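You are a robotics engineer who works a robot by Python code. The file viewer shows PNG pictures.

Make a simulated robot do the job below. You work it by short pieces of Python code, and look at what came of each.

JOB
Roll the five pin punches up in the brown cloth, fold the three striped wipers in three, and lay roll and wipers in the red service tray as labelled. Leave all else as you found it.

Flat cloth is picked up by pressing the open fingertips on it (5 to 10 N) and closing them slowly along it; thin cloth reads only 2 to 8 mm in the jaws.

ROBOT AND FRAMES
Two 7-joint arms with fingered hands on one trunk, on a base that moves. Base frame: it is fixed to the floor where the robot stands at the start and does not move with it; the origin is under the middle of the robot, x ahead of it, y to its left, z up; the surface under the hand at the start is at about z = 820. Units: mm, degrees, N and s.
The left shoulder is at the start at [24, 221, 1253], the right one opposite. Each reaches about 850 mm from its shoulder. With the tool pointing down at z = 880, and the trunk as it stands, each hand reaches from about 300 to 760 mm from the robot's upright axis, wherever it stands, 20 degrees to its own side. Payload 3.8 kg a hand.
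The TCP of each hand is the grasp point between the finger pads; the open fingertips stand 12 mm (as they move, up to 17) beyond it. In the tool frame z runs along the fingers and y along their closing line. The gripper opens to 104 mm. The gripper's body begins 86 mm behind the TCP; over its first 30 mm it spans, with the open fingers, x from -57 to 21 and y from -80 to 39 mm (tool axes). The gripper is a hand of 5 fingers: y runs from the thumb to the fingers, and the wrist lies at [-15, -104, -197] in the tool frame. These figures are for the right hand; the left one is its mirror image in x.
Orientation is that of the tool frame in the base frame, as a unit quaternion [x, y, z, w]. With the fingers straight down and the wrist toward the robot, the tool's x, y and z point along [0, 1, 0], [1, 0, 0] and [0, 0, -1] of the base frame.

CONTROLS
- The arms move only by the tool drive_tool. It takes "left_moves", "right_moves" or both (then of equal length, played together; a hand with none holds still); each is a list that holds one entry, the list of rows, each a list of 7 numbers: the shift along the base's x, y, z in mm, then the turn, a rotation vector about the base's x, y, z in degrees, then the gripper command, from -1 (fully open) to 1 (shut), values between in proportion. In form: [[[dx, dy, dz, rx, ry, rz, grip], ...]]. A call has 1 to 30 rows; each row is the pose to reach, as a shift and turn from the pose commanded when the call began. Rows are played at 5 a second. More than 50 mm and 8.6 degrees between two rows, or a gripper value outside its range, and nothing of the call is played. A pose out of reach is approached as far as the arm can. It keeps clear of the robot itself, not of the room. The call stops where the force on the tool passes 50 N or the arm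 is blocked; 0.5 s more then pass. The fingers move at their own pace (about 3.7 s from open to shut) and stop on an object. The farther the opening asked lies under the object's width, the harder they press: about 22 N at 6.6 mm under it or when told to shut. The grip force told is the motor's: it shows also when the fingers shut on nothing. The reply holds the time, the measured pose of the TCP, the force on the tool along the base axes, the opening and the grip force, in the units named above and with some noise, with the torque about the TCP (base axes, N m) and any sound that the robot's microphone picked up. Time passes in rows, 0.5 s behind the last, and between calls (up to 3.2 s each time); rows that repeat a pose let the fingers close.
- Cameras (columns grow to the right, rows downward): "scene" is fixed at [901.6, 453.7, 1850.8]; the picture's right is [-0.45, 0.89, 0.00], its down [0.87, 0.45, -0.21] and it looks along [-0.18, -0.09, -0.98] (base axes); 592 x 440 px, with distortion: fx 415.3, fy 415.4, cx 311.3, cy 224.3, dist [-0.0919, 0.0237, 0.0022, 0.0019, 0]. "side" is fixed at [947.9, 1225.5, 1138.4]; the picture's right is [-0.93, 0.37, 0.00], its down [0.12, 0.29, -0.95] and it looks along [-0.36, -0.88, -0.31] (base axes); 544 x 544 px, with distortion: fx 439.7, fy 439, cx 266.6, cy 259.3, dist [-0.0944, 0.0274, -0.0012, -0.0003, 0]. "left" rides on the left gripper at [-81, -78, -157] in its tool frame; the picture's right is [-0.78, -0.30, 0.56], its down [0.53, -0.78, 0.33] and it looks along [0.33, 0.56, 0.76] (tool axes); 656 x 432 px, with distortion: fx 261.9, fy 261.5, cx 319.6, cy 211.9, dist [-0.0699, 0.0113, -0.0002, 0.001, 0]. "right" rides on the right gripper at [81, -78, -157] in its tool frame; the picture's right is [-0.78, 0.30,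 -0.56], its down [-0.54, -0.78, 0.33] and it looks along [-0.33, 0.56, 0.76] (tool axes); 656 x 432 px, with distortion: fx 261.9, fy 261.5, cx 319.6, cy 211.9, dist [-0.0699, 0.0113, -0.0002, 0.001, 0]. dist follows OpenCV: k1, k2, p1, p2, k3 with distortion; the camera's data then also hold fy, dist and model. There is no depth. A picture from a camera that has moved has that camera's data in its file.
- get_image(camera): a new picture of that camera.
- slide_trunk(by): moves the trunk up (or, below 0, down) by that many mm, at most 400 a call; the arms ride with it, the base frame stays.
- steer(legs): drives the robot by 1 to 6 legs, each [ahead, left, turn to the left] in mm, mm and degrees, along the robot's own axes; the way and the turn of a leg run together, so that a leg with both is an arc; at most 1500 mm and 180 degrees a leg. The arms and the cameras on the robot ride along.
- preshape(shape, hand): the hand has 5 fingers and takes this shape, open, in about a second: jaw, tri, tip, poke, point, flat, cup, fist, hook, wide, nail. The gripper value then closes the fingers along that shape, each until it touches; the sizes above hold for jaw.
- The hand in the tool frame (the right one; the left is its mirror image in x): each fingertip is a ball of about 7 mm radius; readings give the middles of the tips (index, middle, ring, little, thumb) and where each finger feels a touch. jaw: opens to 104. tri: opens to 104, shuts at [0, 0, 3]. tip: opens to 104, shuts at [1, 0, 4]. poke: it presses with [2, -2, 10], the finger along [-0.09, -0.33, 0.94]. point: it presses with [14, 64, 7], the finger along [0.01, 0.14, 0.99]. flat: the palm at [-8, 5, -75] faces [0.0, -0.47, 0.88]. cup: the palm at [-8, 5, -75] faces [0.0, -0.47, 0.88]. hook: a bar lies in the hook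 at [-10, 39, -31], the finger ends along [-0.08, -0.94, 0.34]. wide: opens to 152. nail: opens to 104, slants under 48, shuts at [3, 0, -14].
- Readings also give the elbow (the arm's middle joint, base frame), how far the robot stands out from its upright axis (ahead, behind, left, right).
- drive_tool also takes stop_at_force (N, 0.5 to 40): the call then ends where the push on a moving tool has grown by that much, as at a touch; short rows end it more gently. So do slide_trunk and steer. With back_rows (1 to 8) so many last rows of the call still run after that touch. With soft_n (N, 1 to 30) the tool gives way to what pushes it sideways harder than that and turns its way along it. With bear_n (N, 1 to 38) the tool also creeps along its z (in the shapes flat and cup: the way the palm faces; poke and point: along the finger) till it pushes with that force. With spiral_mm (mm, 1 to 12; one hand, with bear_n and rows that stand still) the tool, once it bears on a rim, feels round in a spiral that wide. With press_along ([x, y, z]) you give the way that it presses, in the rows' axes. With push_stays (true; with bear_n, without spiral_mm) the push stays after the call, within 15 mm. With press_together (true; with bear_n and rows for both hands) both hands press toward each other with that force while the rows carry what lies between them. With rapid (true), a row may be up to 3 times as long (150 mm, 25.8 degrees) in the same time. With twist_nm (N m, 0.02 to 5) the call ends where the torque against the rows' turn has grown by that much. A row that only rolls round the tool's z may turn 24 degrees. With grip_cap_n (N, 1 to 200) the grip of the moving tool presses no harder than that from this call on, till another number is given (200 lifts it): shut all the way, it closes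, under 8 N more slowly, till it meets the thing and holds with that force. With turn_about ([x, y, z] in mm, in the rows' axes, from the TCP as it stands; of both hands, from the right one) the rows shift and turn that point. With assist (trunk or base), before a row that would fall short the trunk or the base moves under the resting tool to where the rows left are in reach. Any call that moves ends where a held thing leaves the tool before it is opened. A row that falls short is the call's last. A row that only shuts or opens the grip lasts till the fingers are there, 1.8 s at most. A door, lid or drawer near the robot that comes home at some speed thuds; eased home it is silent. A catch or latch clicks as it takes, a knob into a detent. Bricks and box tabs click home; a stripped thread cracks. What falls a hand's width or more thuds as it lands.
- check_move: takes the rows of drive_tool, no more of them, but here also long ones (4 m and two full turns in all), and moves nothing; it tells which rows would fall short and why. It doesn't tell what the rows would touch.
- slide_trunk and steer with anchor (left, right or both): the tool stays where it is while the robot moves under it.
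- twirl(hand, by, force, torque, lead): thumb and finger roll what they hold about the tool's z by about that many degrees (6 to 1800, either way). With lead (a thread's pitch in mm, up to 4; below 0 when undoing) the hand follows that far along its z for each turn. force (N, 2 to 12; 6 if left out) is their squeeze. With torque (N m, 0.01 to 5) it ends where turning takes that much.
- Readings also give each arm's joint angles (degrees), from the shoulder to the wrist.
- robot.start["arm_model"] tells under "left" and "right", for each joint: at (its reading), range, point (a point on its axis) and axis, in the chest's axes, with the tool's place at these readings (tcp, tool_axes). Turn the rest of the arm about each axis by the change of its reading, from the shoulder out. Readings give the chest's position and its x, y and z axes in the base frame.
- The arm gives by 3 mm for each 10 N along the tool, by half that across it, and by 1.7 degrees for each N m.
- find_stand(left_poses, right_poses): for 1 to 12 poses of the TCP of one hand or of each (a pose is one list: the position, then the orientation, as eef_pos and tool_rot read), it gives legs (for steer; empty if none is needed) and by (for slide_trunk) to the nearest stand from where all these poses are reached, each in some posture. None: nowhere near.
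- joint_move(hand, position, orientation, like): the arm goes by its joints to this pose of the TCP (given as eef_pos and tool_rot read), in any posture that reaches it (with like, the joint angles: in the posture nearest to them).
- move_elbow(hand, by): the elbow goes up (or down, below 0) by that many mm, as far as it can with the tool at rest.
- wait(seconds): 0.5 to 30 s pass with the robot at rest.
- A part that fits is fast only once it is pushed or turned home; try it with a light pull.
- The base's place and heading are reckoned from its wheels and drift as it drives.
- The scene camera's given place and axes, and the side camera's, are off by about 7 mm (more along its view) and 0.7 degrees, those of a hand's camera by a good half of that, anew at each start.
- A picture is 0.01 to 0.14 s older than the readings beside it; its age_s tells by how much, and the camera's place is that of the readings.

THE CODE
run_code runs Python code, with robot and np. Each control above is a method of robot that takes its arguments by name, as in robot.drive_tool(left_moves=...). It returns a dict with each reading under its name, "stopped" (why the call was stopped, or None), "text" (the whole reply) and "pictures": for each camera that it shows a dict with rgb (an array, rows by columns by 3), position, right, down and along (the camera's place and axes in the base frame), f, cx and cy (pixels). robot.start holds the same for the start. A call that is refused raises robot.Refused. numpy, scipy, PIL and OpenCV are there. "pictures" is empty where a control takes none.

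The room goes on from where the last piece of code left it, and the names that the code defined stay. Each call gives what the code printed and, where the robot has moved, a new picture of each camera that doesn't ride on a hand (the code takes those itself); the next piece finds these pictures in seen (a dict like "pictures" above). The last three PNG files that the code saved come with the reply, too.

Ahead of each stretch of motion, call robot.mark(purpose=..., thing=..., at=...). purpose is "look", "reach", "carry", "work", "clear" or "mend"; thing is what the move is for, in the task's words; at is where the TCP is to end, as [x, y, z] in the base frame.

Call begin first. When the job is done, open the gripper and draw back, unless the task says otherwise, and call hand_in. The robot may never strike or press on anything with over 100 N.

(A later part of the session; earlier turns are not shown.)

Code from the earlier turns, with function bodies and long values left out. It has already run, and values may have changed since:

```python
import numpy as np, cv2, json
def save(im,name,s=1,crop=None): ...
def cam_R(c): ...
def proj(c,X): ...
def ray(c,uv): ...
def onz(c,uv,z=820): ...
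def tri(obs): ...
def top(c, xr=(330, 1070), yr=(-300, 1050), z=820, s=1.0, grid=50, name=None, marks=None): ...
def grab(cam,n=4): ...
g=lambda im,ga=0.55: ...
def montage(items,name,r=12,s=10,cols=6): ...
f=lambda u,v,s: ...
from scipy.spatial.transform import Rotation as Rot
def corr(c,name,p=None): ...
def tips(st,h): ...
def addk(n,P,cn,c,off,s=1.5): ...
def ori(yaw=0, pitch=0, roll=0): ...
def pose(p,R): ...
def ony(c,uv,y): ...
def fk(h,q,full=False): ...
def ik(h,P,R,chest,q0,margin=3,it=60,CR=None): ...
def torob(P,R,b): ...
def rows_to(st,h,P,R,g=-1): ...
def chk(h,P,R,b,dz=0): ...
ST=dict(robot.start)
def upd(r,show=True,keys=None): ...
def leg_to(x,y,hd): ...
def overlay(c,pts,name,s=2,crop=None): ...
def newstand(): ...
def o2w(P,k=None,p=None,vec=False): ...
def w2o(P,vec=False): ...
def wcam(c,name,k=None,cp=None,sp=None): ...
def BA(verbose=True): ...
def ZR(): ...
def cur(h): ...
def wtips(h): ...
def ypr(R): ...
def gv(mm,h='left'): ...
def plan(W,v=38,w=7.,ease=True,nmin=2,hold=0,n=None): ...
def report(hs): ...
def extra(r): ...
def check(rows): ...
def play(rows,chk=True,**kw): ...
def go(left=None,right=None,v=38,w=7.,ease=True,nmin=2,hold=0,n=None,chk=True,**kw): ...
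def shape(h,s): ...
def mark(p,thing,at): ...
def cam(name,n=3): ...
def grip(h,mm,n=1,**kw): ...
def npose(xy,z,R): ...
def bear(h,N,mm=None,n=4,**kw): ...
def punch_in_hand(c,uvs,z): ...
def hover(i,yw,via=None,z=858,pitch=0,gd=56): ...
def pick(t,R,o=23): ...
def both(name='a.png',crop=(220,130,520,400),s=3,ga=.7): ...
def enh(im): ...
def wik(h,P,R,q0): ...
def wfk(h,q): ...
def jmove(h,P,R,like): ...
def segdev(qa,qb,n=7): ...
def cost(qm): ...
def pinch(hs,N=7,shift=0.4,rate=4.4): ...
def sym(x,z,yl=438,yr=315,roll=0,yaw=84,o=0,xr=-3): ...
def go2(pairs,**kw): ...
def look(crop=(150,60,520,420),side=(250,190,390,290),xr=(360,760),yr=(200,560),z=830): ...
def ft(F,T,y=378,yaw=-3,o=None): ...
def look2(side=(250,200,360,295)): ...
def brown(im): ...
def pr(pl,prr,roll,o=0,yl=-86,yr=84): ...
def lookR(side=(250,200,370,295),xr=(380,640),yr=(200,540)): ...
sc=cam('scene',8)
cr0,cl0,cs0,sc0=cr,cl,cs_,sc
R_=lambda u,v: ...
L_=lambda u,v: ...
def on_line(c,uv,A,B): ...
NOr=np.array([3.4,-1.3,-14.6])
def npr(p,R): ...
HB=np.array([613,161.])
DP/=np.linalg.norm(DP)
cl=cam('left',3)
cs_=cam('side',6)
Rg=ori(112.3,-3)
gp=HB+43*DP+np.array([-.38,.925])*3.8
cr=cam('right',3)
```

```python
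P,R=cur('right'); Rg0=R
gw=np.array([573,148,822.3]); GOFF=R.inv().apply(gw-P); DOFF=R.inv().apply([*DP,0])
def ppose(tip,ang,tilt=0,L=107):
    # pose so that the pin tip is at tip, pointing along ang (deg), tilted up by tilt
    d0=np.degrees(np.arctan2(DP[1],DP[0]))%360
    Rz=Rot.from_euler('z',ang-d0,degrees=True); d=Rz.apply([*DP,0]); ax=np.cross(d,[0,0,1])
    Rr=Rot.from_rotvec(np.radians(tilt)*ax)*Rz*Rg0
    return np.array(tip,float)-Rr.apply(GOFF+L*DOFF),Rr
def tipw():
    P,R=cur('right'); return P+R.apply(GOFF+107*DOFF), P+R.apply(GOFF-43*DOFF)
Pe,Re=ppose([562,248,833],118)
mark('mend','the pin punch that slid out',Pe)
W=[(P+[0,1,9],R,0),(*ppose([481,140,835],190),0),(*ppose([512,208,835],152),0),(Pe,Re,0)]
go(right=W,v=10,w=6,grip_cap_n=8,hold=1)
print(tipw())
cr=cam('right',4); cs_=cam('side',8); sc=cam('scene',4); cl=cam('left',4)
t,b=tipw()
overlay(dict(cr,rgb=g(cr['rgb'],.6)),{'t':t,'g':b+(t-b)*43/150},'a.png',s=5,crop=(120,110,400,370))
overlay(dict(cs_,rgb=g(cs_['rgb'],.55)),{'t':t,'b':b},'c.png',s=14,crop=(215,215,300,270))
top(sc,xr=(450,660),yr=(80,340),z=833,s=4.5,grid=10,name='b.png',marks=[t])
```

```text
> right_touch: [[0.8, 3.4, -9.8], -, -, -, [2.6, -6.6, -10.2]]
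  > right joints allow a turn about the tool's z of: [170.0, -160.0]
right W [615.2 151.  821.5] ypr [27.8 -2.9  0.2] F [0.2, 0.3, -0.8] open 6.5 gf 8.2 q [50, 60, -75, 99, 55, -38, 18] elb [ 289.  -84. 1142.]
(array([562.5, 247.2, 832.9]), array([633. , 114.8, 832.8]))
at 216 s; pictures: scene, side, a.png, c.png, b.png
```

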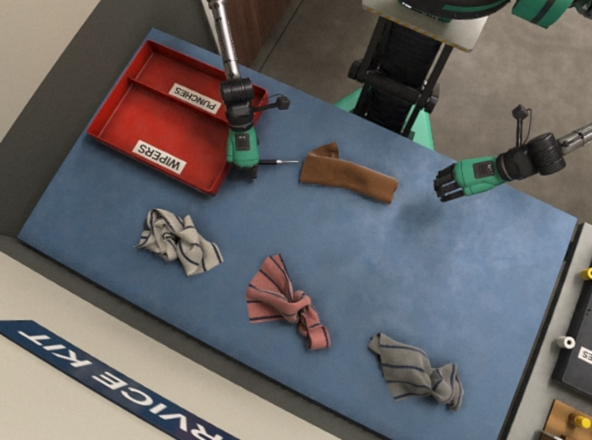

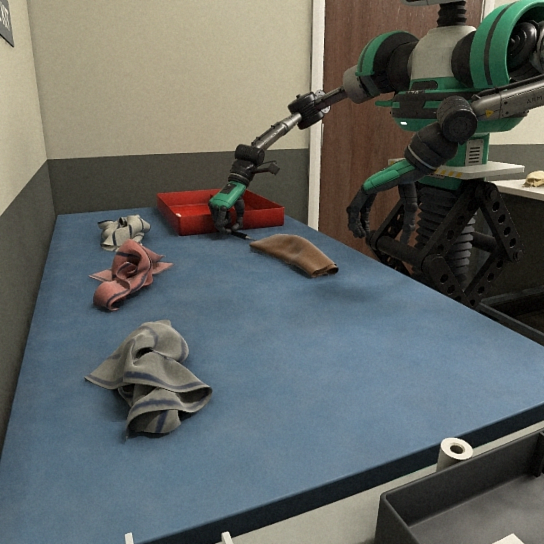

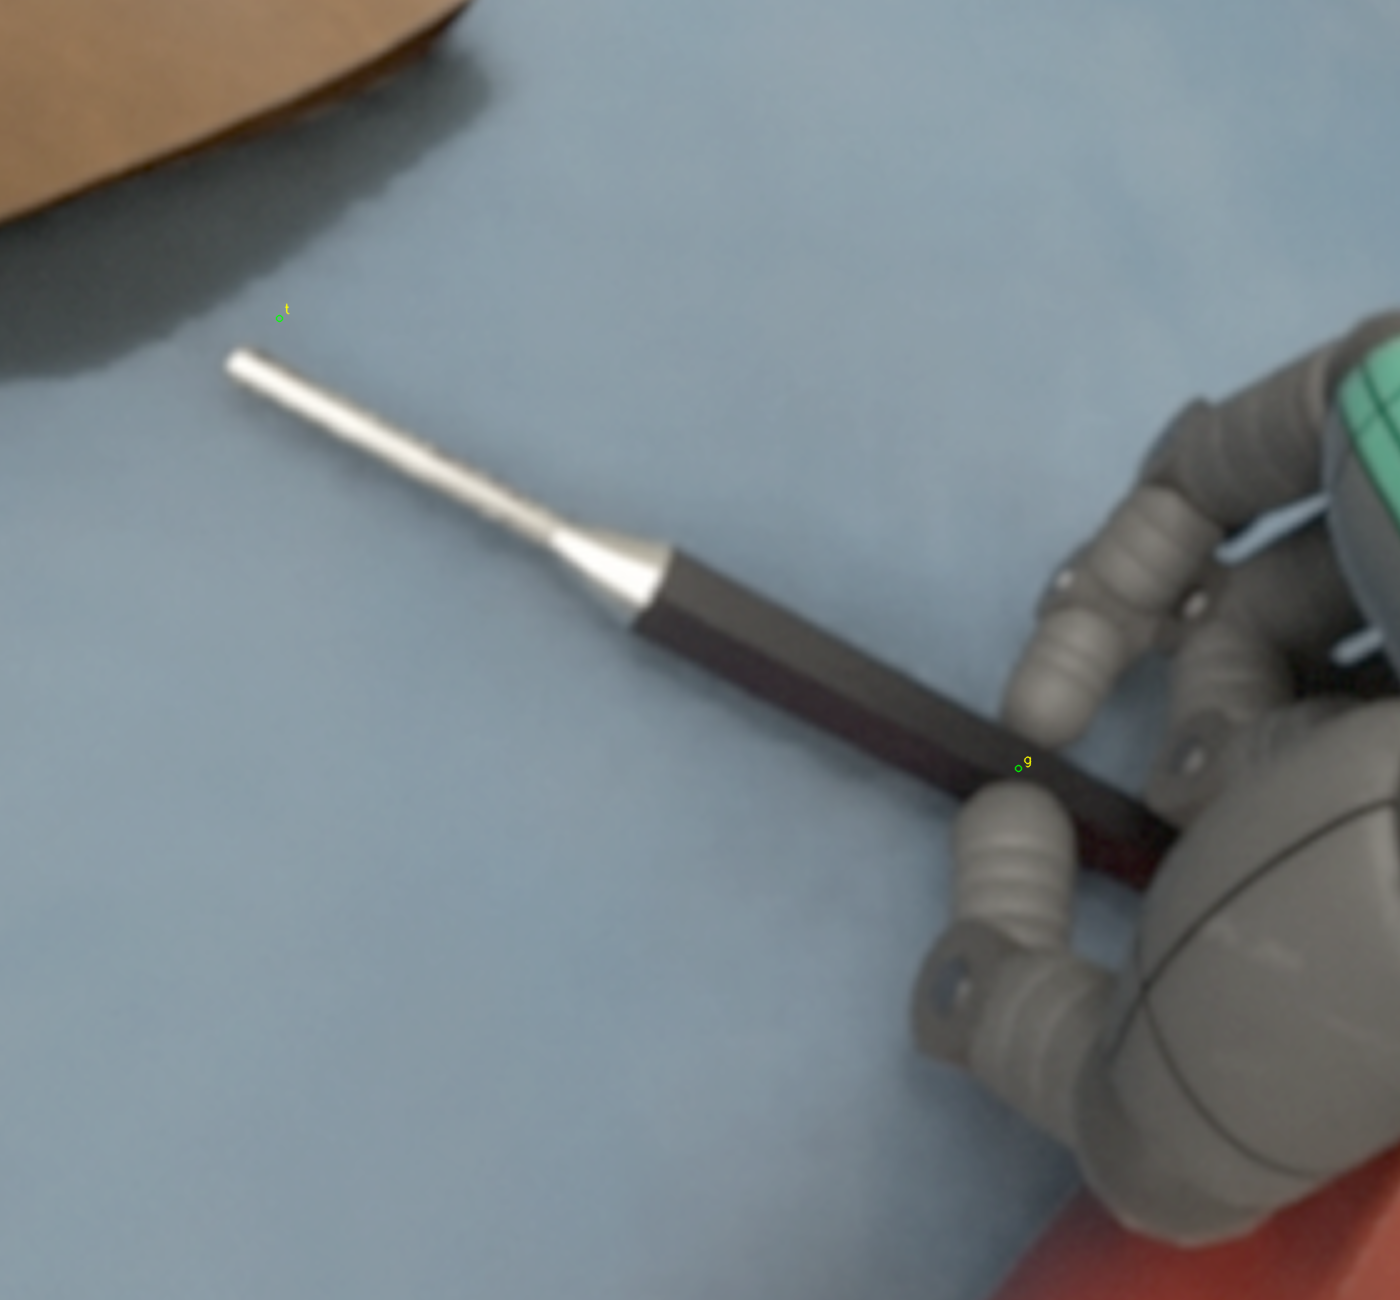

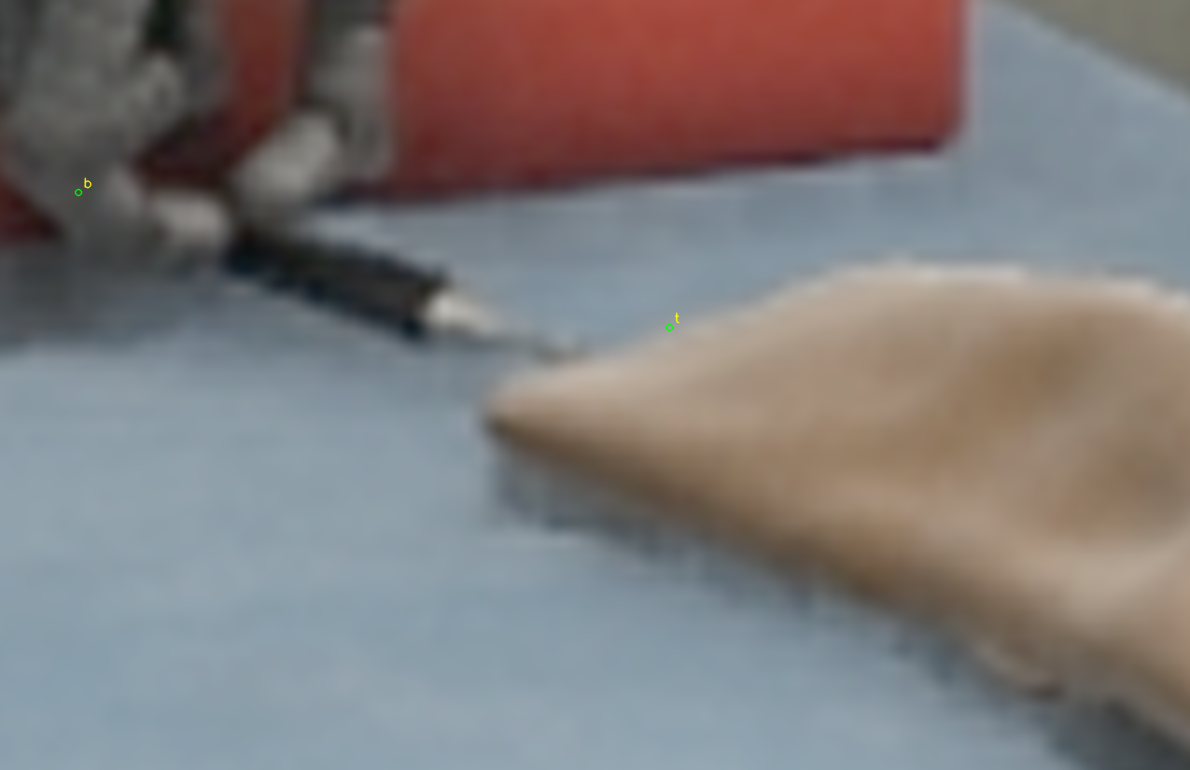

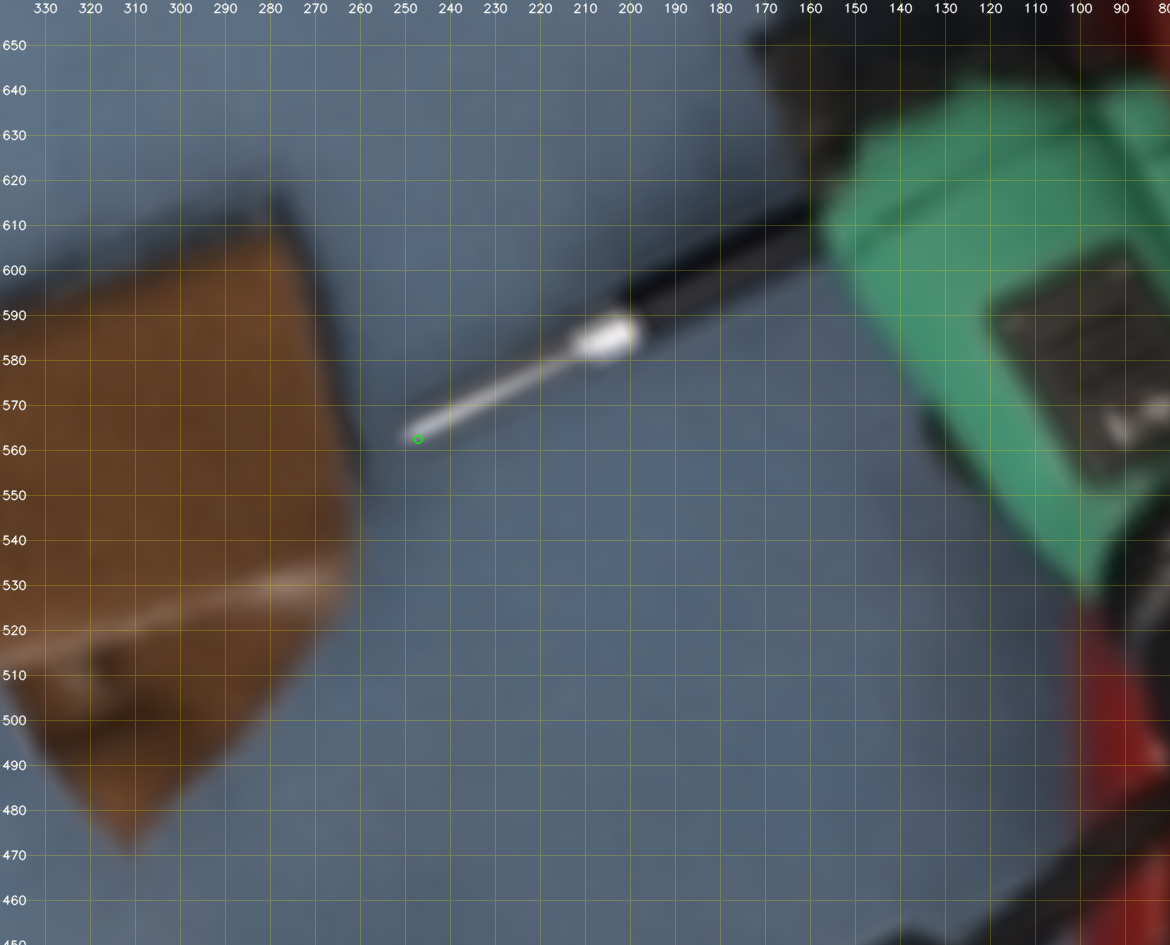

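```python
A_=lambda u,v:(120+u/5-.4,110+v/5-.4)
S_=lambda u,v:(215+u/14-.46,215+v/14-.46)
sct=proj(sc,[563,250.5,833])
print('tip',tri([(cr,A_(230,358)),(sc,sct)]))
print('cone base',tri([(cr,A_(652,586)),(cs_,S_(432,308)),(sc,proj(sc,[587.5,198.5,833]))]))
print('cone top',tri([(cr,A_(558,538)),(cs_,S_(495,330)),(sc,proj(sc,[582.5,212,833]))]))
save(g(cr['rgb'],.5),'a.png',6,crop=(60,70,260,220))
# lips: intersect curves between old right view (cr0) and the present one
def epi(c1,uv,c2,zs=range(815,850,5)): return {z:onz(c1,uv,z) for z in zs}
pts={}
for nm_,p in {'T':(680,1018),'B':(700,1088)}.items():
    for z in range(820,846,5): pts[nm_+str(z)[1:]]=onz(cr0,R_(*p),z)
overlay(dict(cr,rgb=g(cr['rgb'],.45)),pts,'b.png',s=12,crop=(110,100,230,190))
```

```text
tip (array([558.9, 248.6, 821.5]), [array([0.8, 0.3]), array([ 0.2, -0.1])])
cone base (array([587. , 198.2, 826.5]), [array([3.7, 1.5]), array([ 1.1, -0.1]), array([0.2, 0.7])])
cone top (array([580.4, 210.5, 824.6]), [array([2.4, 0.5]), array([0.6, 0. ]), array([0.1, 0.3])])
at 216 s; pictures: a.png, b.png
```

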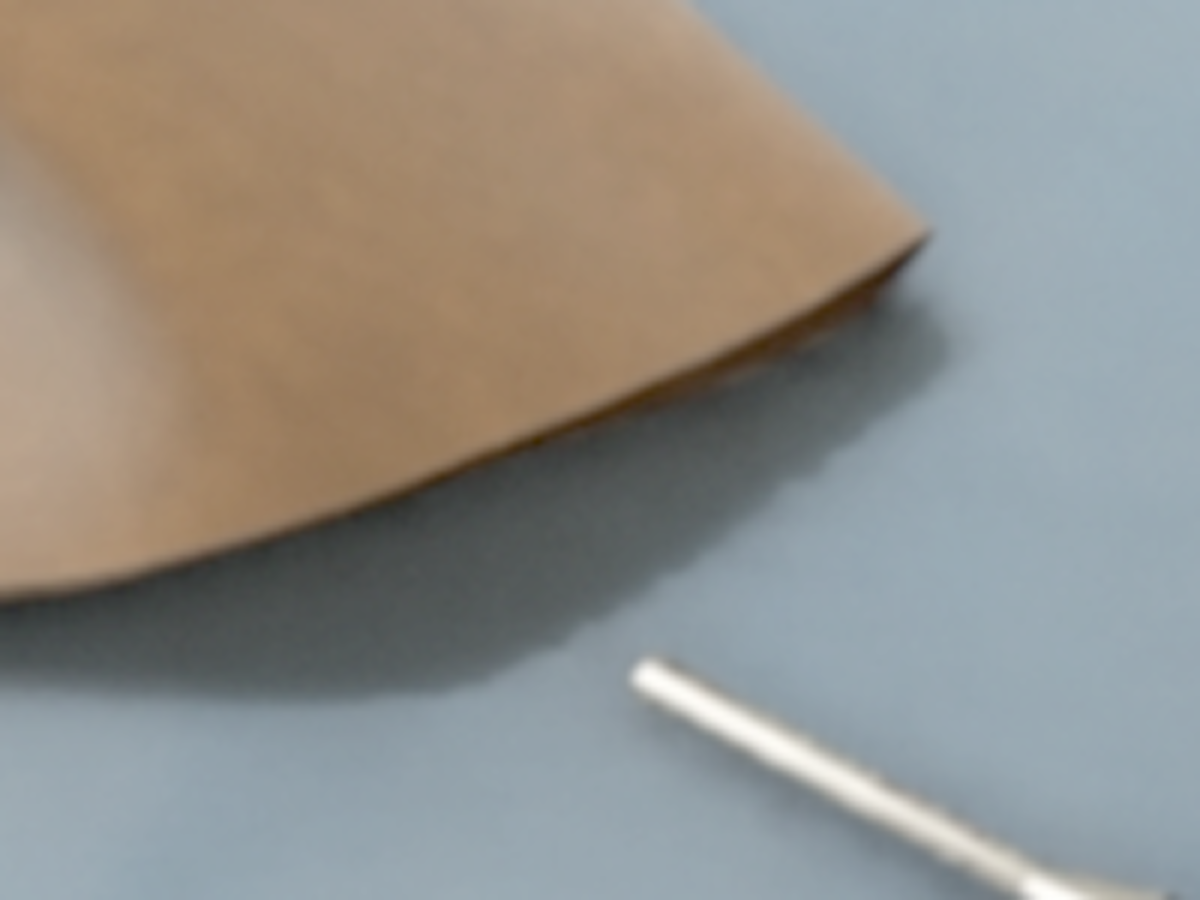

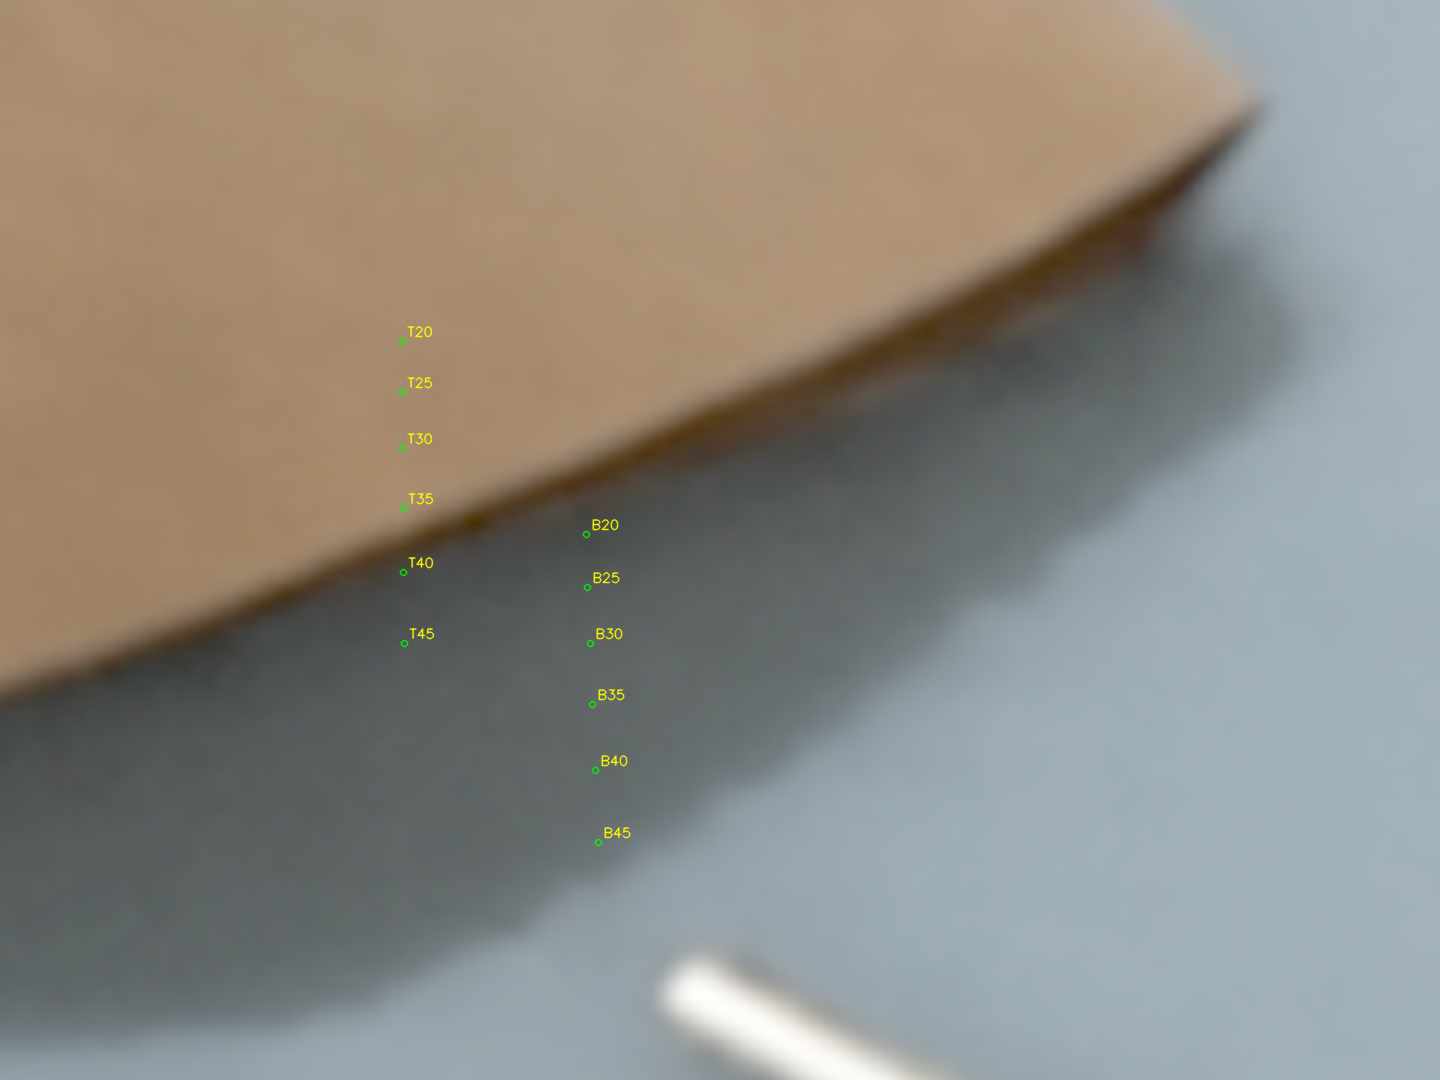

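```python
P,R=cur('right')
Pn,Rn=ppose([560,262,840],115,3)
go(right=[(Pn,Rn,0)],v=8,w=3,grip_cap_n=11,hold=1)
print(tipw())
crA=cr
cr=cam('right',4); cs_=cam('side',8); sc=cam('scene',4)
t,b=tipw()
overlay(dict(cr,rgb=g(cr['rgb'],.6)),{'t':t,'g':b+(t-b)*43/150},'a.png',s=5,crop=(120,110,400,370))
overlay(dict(cs_,rgb=g(cs_['rgb'],.55)),{'t':t,'b':b},'c.png',s=14,crop=(215,215,300,270))
top(sc,xr=(450,660),yr=(80,340),z=833,s=4.5,grid=10,name='b.png',marks=[t])
```

```text
> right_touch: [[0.6, 3.9, -9.1], -, -, -, [2.5, -7.2, -10.4]]
  > right joints allow a turn about the tool's z of: [170.0, -160.0]
right W [607.2 164.2 822.4] ypr [24.5 -2.5  3. ] F [0.0, 0.1, -0.8] open 6.1 gf 11.1 q [50, 61, -76, 101, 53, -38, 25] elb [ 288.  -85. 1143.]
(array([560.4, 262.6, 839.2]), array([623.1, 126.6, 831.7]))
at 217 s; pictures: scene, side, a.png, c.png, b.png
```

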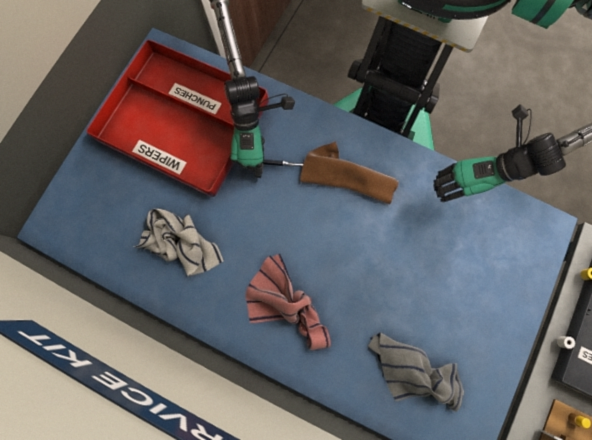

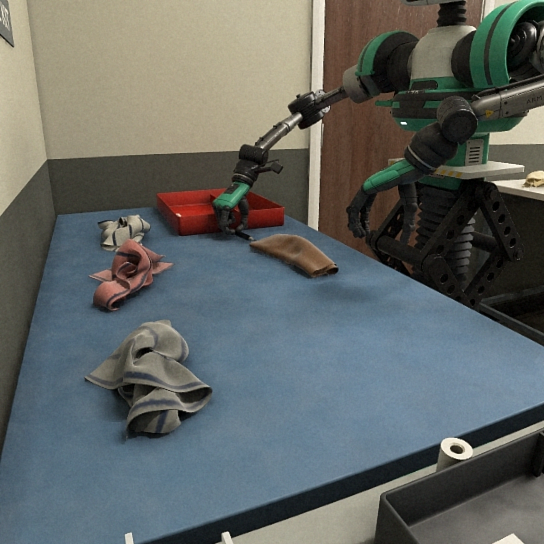

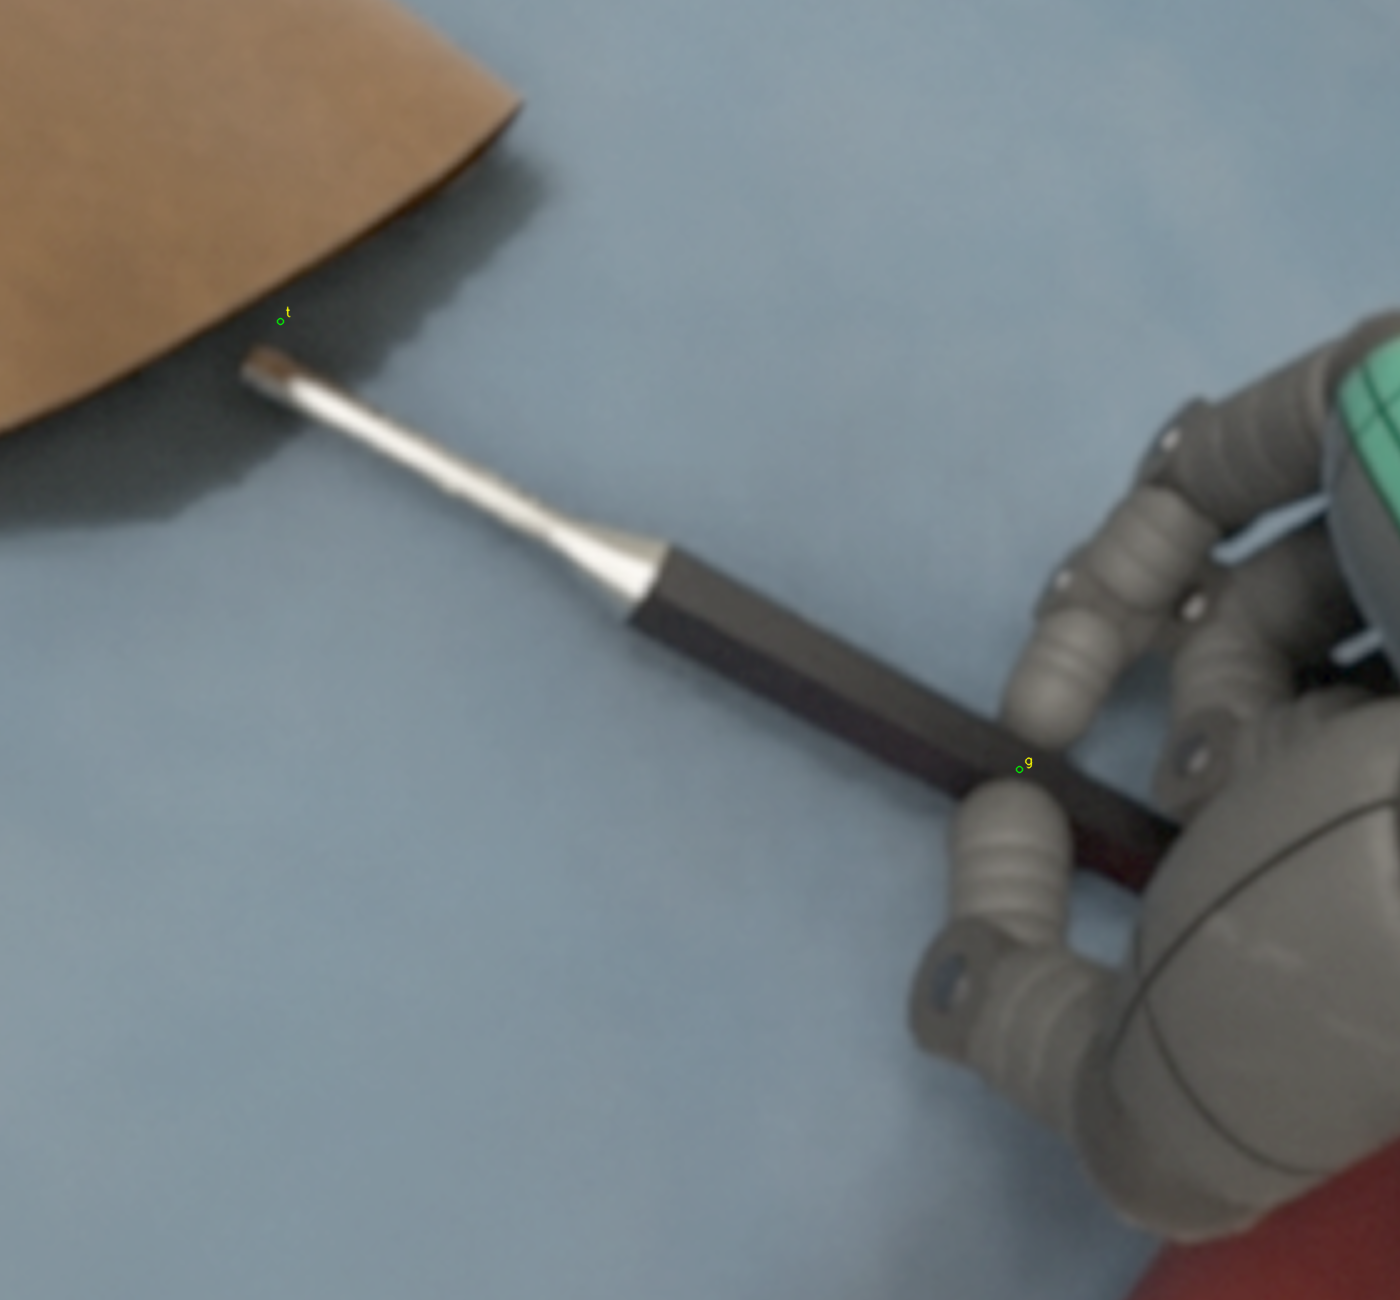

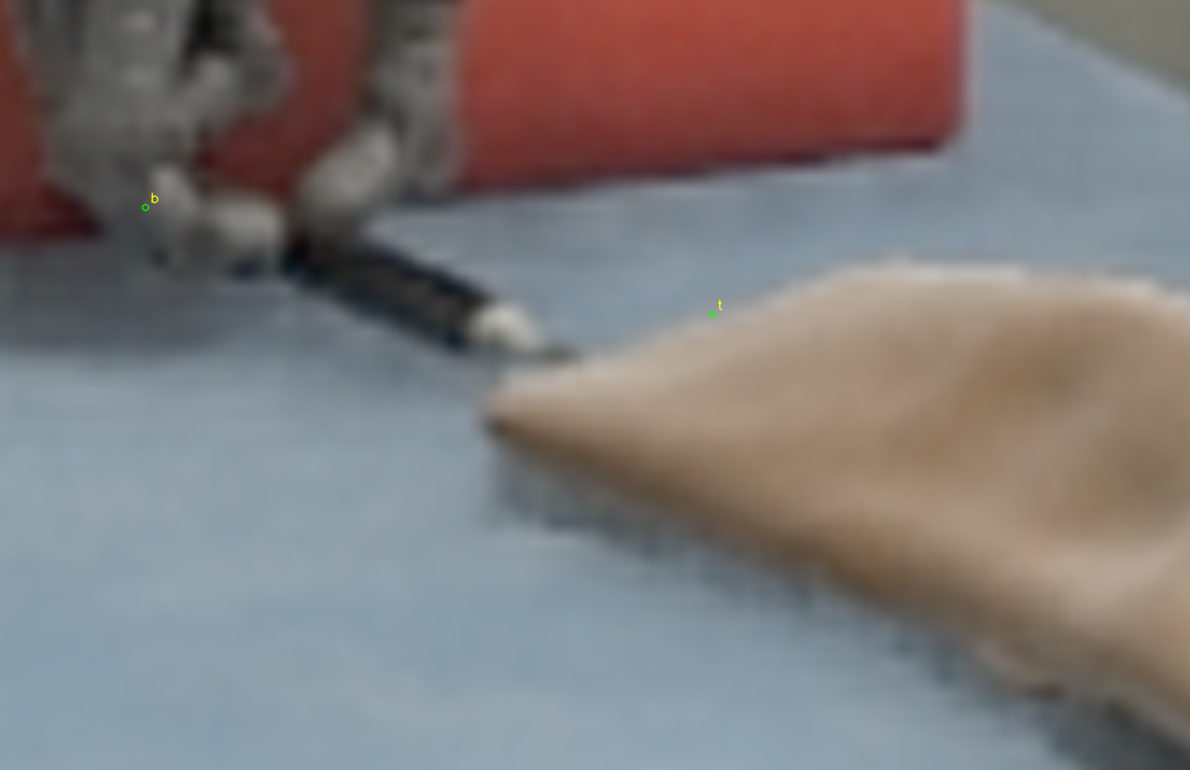

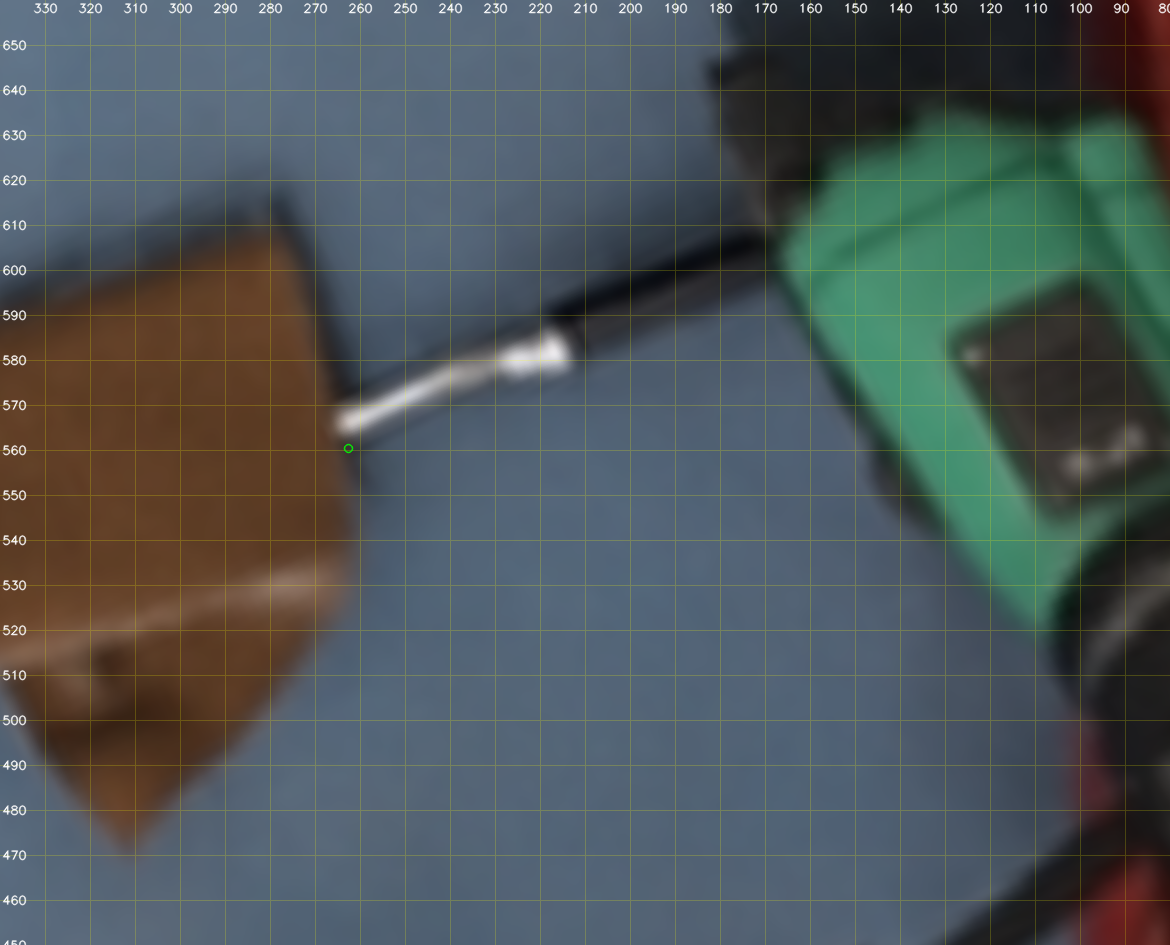

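```python
print('tip',tri([(cr,A_(243,364)),(sc,proj(sc,[565,265.5,833]))]))
print('cone base',tri([(cr,A_(648,582)),(cs_,S_(480,322)),(sc,proj(sc,[582,213.5,833]))]))
for z in (818,820,823,826,829): 
    t_=onz(cr,A_(243,364),z); P,R=cur('right'); gw_=P+R.apply(GOFF); print(z,t_,np.linalg.norm(t_-gw_), proj(cs_,gw_+(t_-gw_)*.5),S_(480,322), proj(cs_,gw_+(t_-gw_)*.75),S_(565,352))
```

```text
tip (array([560.1, 264.8, 822.1]), [array([3.3, 1. ]), array([ 0.7, -0.2])])
cone base (array([582.7, 213.7, 827.9]), [array([3.5, 1.6]), array([ 1.3, -0.3]), array([0.1, 1. ])])
818 [559.9 267.8 818. ] 112.86375760259263 [250.6 238.3] (248.82571428571427, 237.54) [258.3 242. ] (254.89714285714285, 239.68285714285713)
820 [559.4 267.  820. ] 112.15055284545483 [250.6 237.9] (248.82571428571427, 237.54) [258.4 241.3] (254.89714285714285, 239.68285714285713)
823 [558.6 265.9 823. ] 111.15384163646902 [250.7 237.2] (248.82571428571427, 237.54) [258.5 240.3] (254.89714285714285, 239.68285714285713)
826 [557.8 264.8 826. ] 110.24694473725026 [250.8 236.6] (248.82571428571427, 237.54) [258.6 239.4] (254.89714285714285, 239.68285714285713)
829 [557.  263.7 829. ] 109.43209512570061 [250.8 236. ] (248.82571428571427, 237.54) [258.7 238.4] (254.89714285714285, 239.68285714285713)
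at 217 s; pictures: none, as the robot has not moved
```

```python
P,R=cur('right'); gw_=P+R.apply(GOFF); d_=np.array([np.cos(np.radians(115)),np.sin(np.radians(115)),0])
Pn,Rn=ppose(np.r_[gw_[:2],822.8]+107*d_,115,0)
go(right=[(Pn,Rn,0)],v=6,w=3)
go(right=[(Pn+[0,0,1],Rn,19),(Pn+[0,0,1.5]+21*d_,Rn,19)],v=7,ease=False)
cr=cam('right',2); save(g(cr['rgb'],.6),'b.png',4,crop=(120,110,400,370))
bear('right',3,n=3)
bear('right',3,0,n=3,grip_cap_n=5)
print(ST['right_fingertips'],wtips('right')[[0,4]])
cr=cam('right',3); sc=cam('scene',3); save(g(cr['rgb'],.6),'a.png',4,crop=(120,110,400,370))
top(cr,xr=(520,660),yr=(110,320),z=822.3,s=5,grid=10,name='c.png')
```

```text
> right_touch: [[1.0, 4.1, -8.6], -, -, -, [2.8, -6.7, -10.3]]
  > right joints allow a turn about the tool's z of: [170.0, -170.0]
right W [606.9 163.3 813.3] ypr [24.8 -2.9  0.1] F [0.3, -1.4, 3.2] open 6.5 gf 11.2 q [49, 59, -76, 101, 48, -39, 28] elb [ 290.  -81. 1137.]
  > right_touch: [[5.6, 15.4, -5.7], -, -, -, -]
  > right joints allow a turn about the tool's z of: [160.0, -170.0]
right W [597.9 183.1 811.6] ypr [24.8 -2.4 -0. ] F [0.2, -0.2, 0.7] open 21.6 gf 0.0 q [48, 58, -76, 103, 43, -40, 32] elb [ 290.  -78. 1131.]
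  > left_mean force: [0.11, -0.38, 0.11]
  > right_mean force: [0.8, -0.06, 1.67]
  > right_touch: [[4.7, 21.3, -6.5], -, -, -, -]
  > right joints allow a turn about the tool's z of: [160.0, -170.0]
right W [599.2 183.6 810.8] ypr [24.7 -2.2  0.1] F [1.2, -0.2, 3.2] open 20.5 gf 0.0 q [48, 58, -76, 103, 43, -40, 32] elb [ 290.  -77. 1130.]
  > left_mean force: [0.15, -0.39, 0.1]
  > right_mean force: [0.53, 0.22, 2.77]
  > right_touch: [[4.6, 7.9, -12.1], -, -, -, [3.1, -8.8, -12.8]]
  > right joints allow a turn about the tool's z of: [160.0, -170.0]
right W [598.6 184.  810.4] ypr [24.7 -2.2  0.1] F [0.1, 0.3, 3.2] open 10.1 gf 5.0 q [48, 58, -76, 103, 43, -40, 32] elb [ 290.  -77. 1130.]
[[4.3, 11.5, -13.4], [-7.9, -4.0, -55.2], [-23.5, -5.7, -62.8], [-36.7, -7.0, -67.2], [2.0, -12.5, -16.1]] [[607.7 193.  823.4]
 [587.  180.9 827. ]]
at 222 s; pictures: scene, side, b.png, a.png, c.png
```

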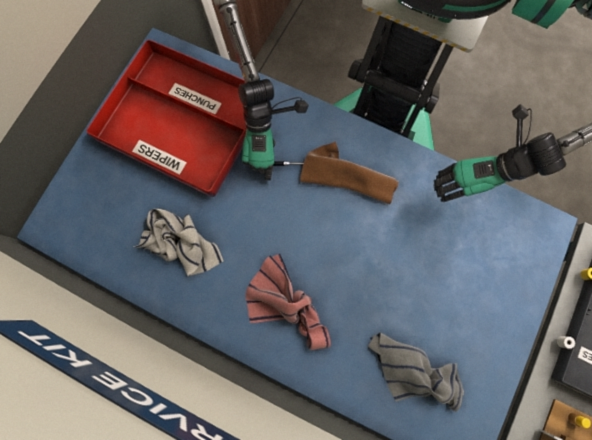

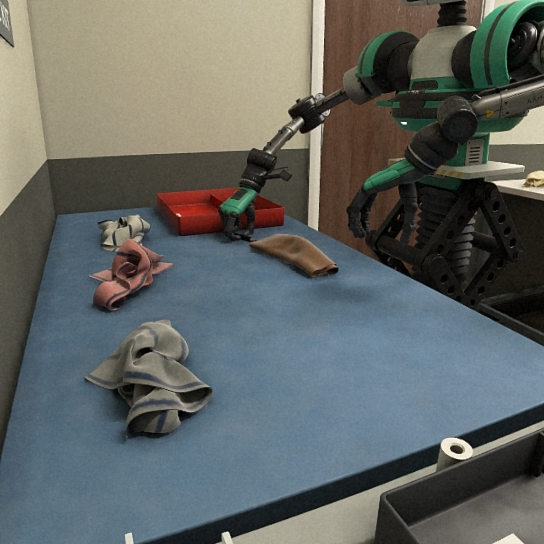

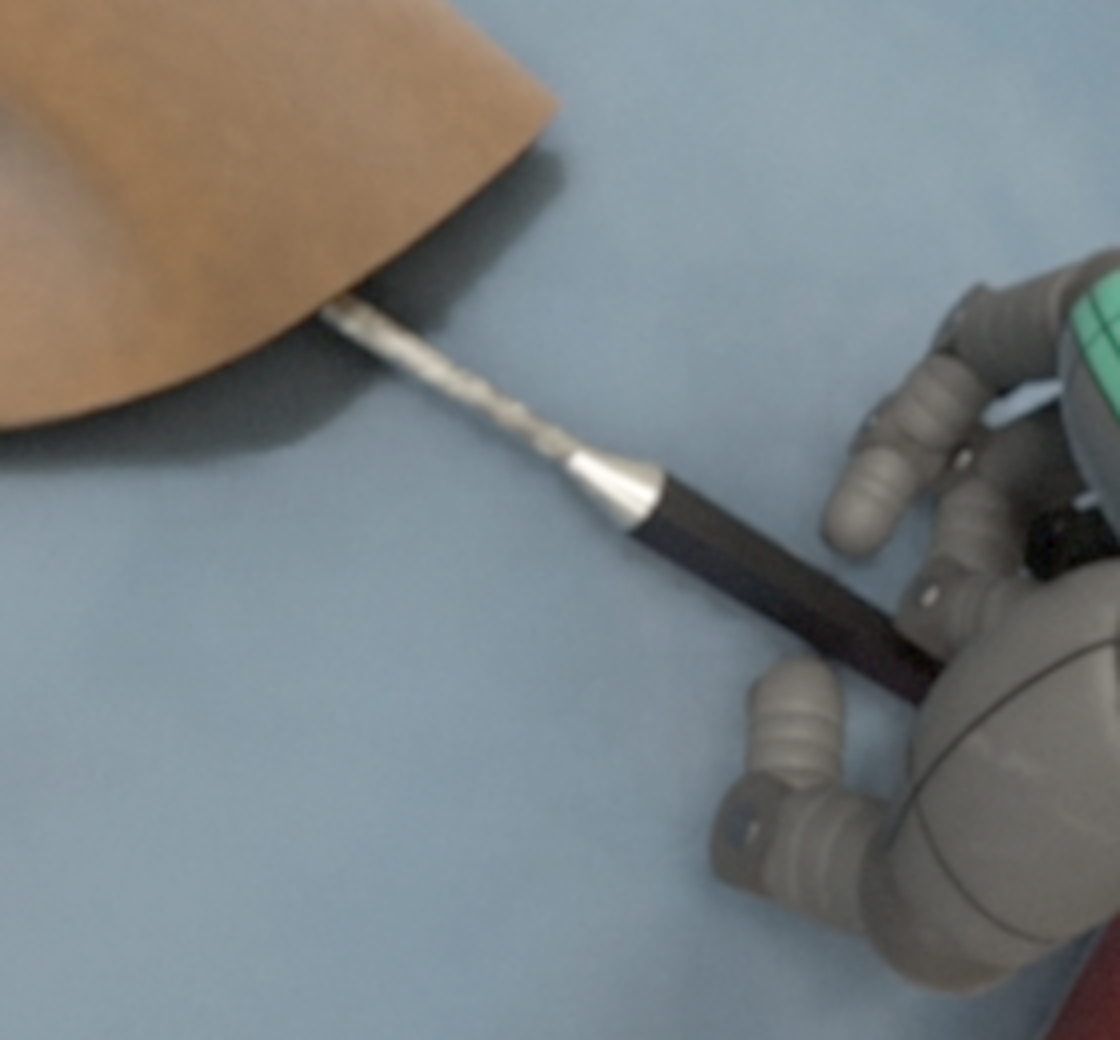

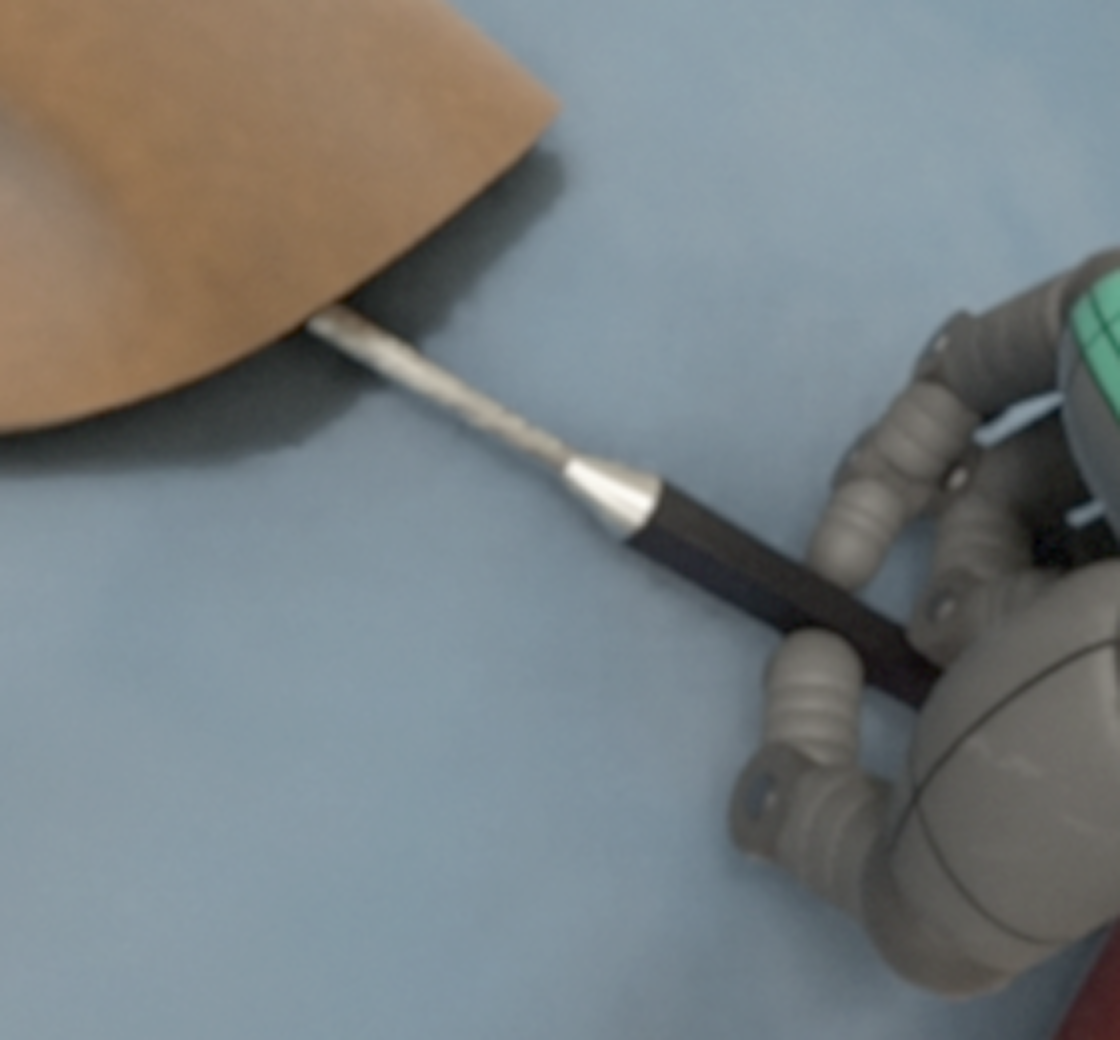

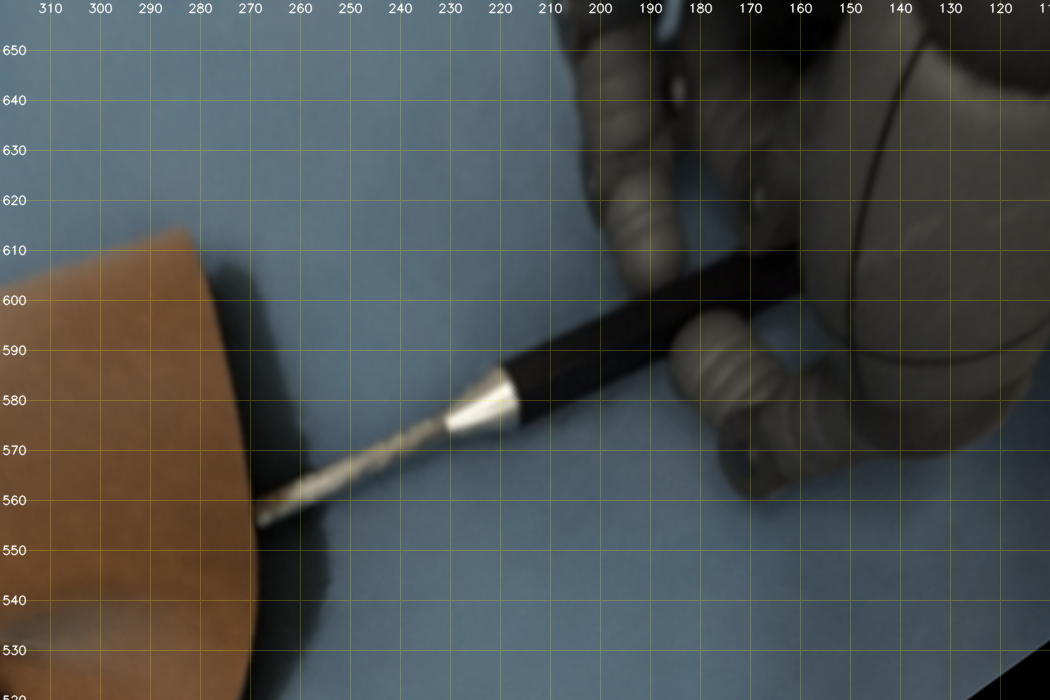

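```python
P,R=cur('right'); Rg0=R
gw=np.array([596,184,822.3]); DP=np.array([557-596,269-184.]); DP/=np.linalg.norm(DP)
GOFF=R.inv().apply(gw-P); DOFF=R.inv().apply([*DP,0]); LL=93.5
def tipw():
    P,R=cur('right'); return P+R.apply(GOFF+LL*DOFF), P+R.apply(GOFF-(150-LL)*DOFF)
W=[(*ppose([557.5,268,831],114,2,LL),0),(*ppose([553,283,832],111,2,LL),0),(*ppose([549,303,838],107,5,LL),0)]
mark('mend','the pin punch that slid out',W[-1][0])
go(right=W,v=6,w=3,grip_cap_n=9,hold=1)
print(tipw())
def lookI():
    global cr,cs_,sc,cl
    cr=cam('right',3); cs_=cam('side',6); sc=cam('scene',3); cl=cam('left',3)
    t,b=tipw()
    overlay(dict(cr,rgb=g(cr['rgb'],.6)),{'t':t,'b':b},'a.png',s=3,crop=(0,0,440,400))
    overlay(dict(cs_,rgb=g(cs_['rgb'],.55)),{'t':t,'b':b},'c.png',s=10,crop=(220,205,350,290))
    top(sc,xr=(450,660),yr=(120,540),z=833,s=3,grid=20,name='b.png',marks=[t])
lookI()
```

```text
> right_touch: [[-0.2, 5.8, -8.2], -, -, -, [0.5, -8.0, -8.5]]
  > right joints allow a turn about the tool's z of: [150.0, -190.0]
right W [578.3 213.5 817.2] ypr [17.3 -2.7  5. ] F [0.4, -0.5, -1.1] open 6.8 gf 8.9 q [44, 57, -73, 108, 36, -44, 46] elb [ 284.  -75. 1121.]
(array([548.5, 301.8, 837.2]), array([592.7, 159.1, 824.3]))
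at 225 s; pictures: scene, side, a.png, c.png, b.png
```

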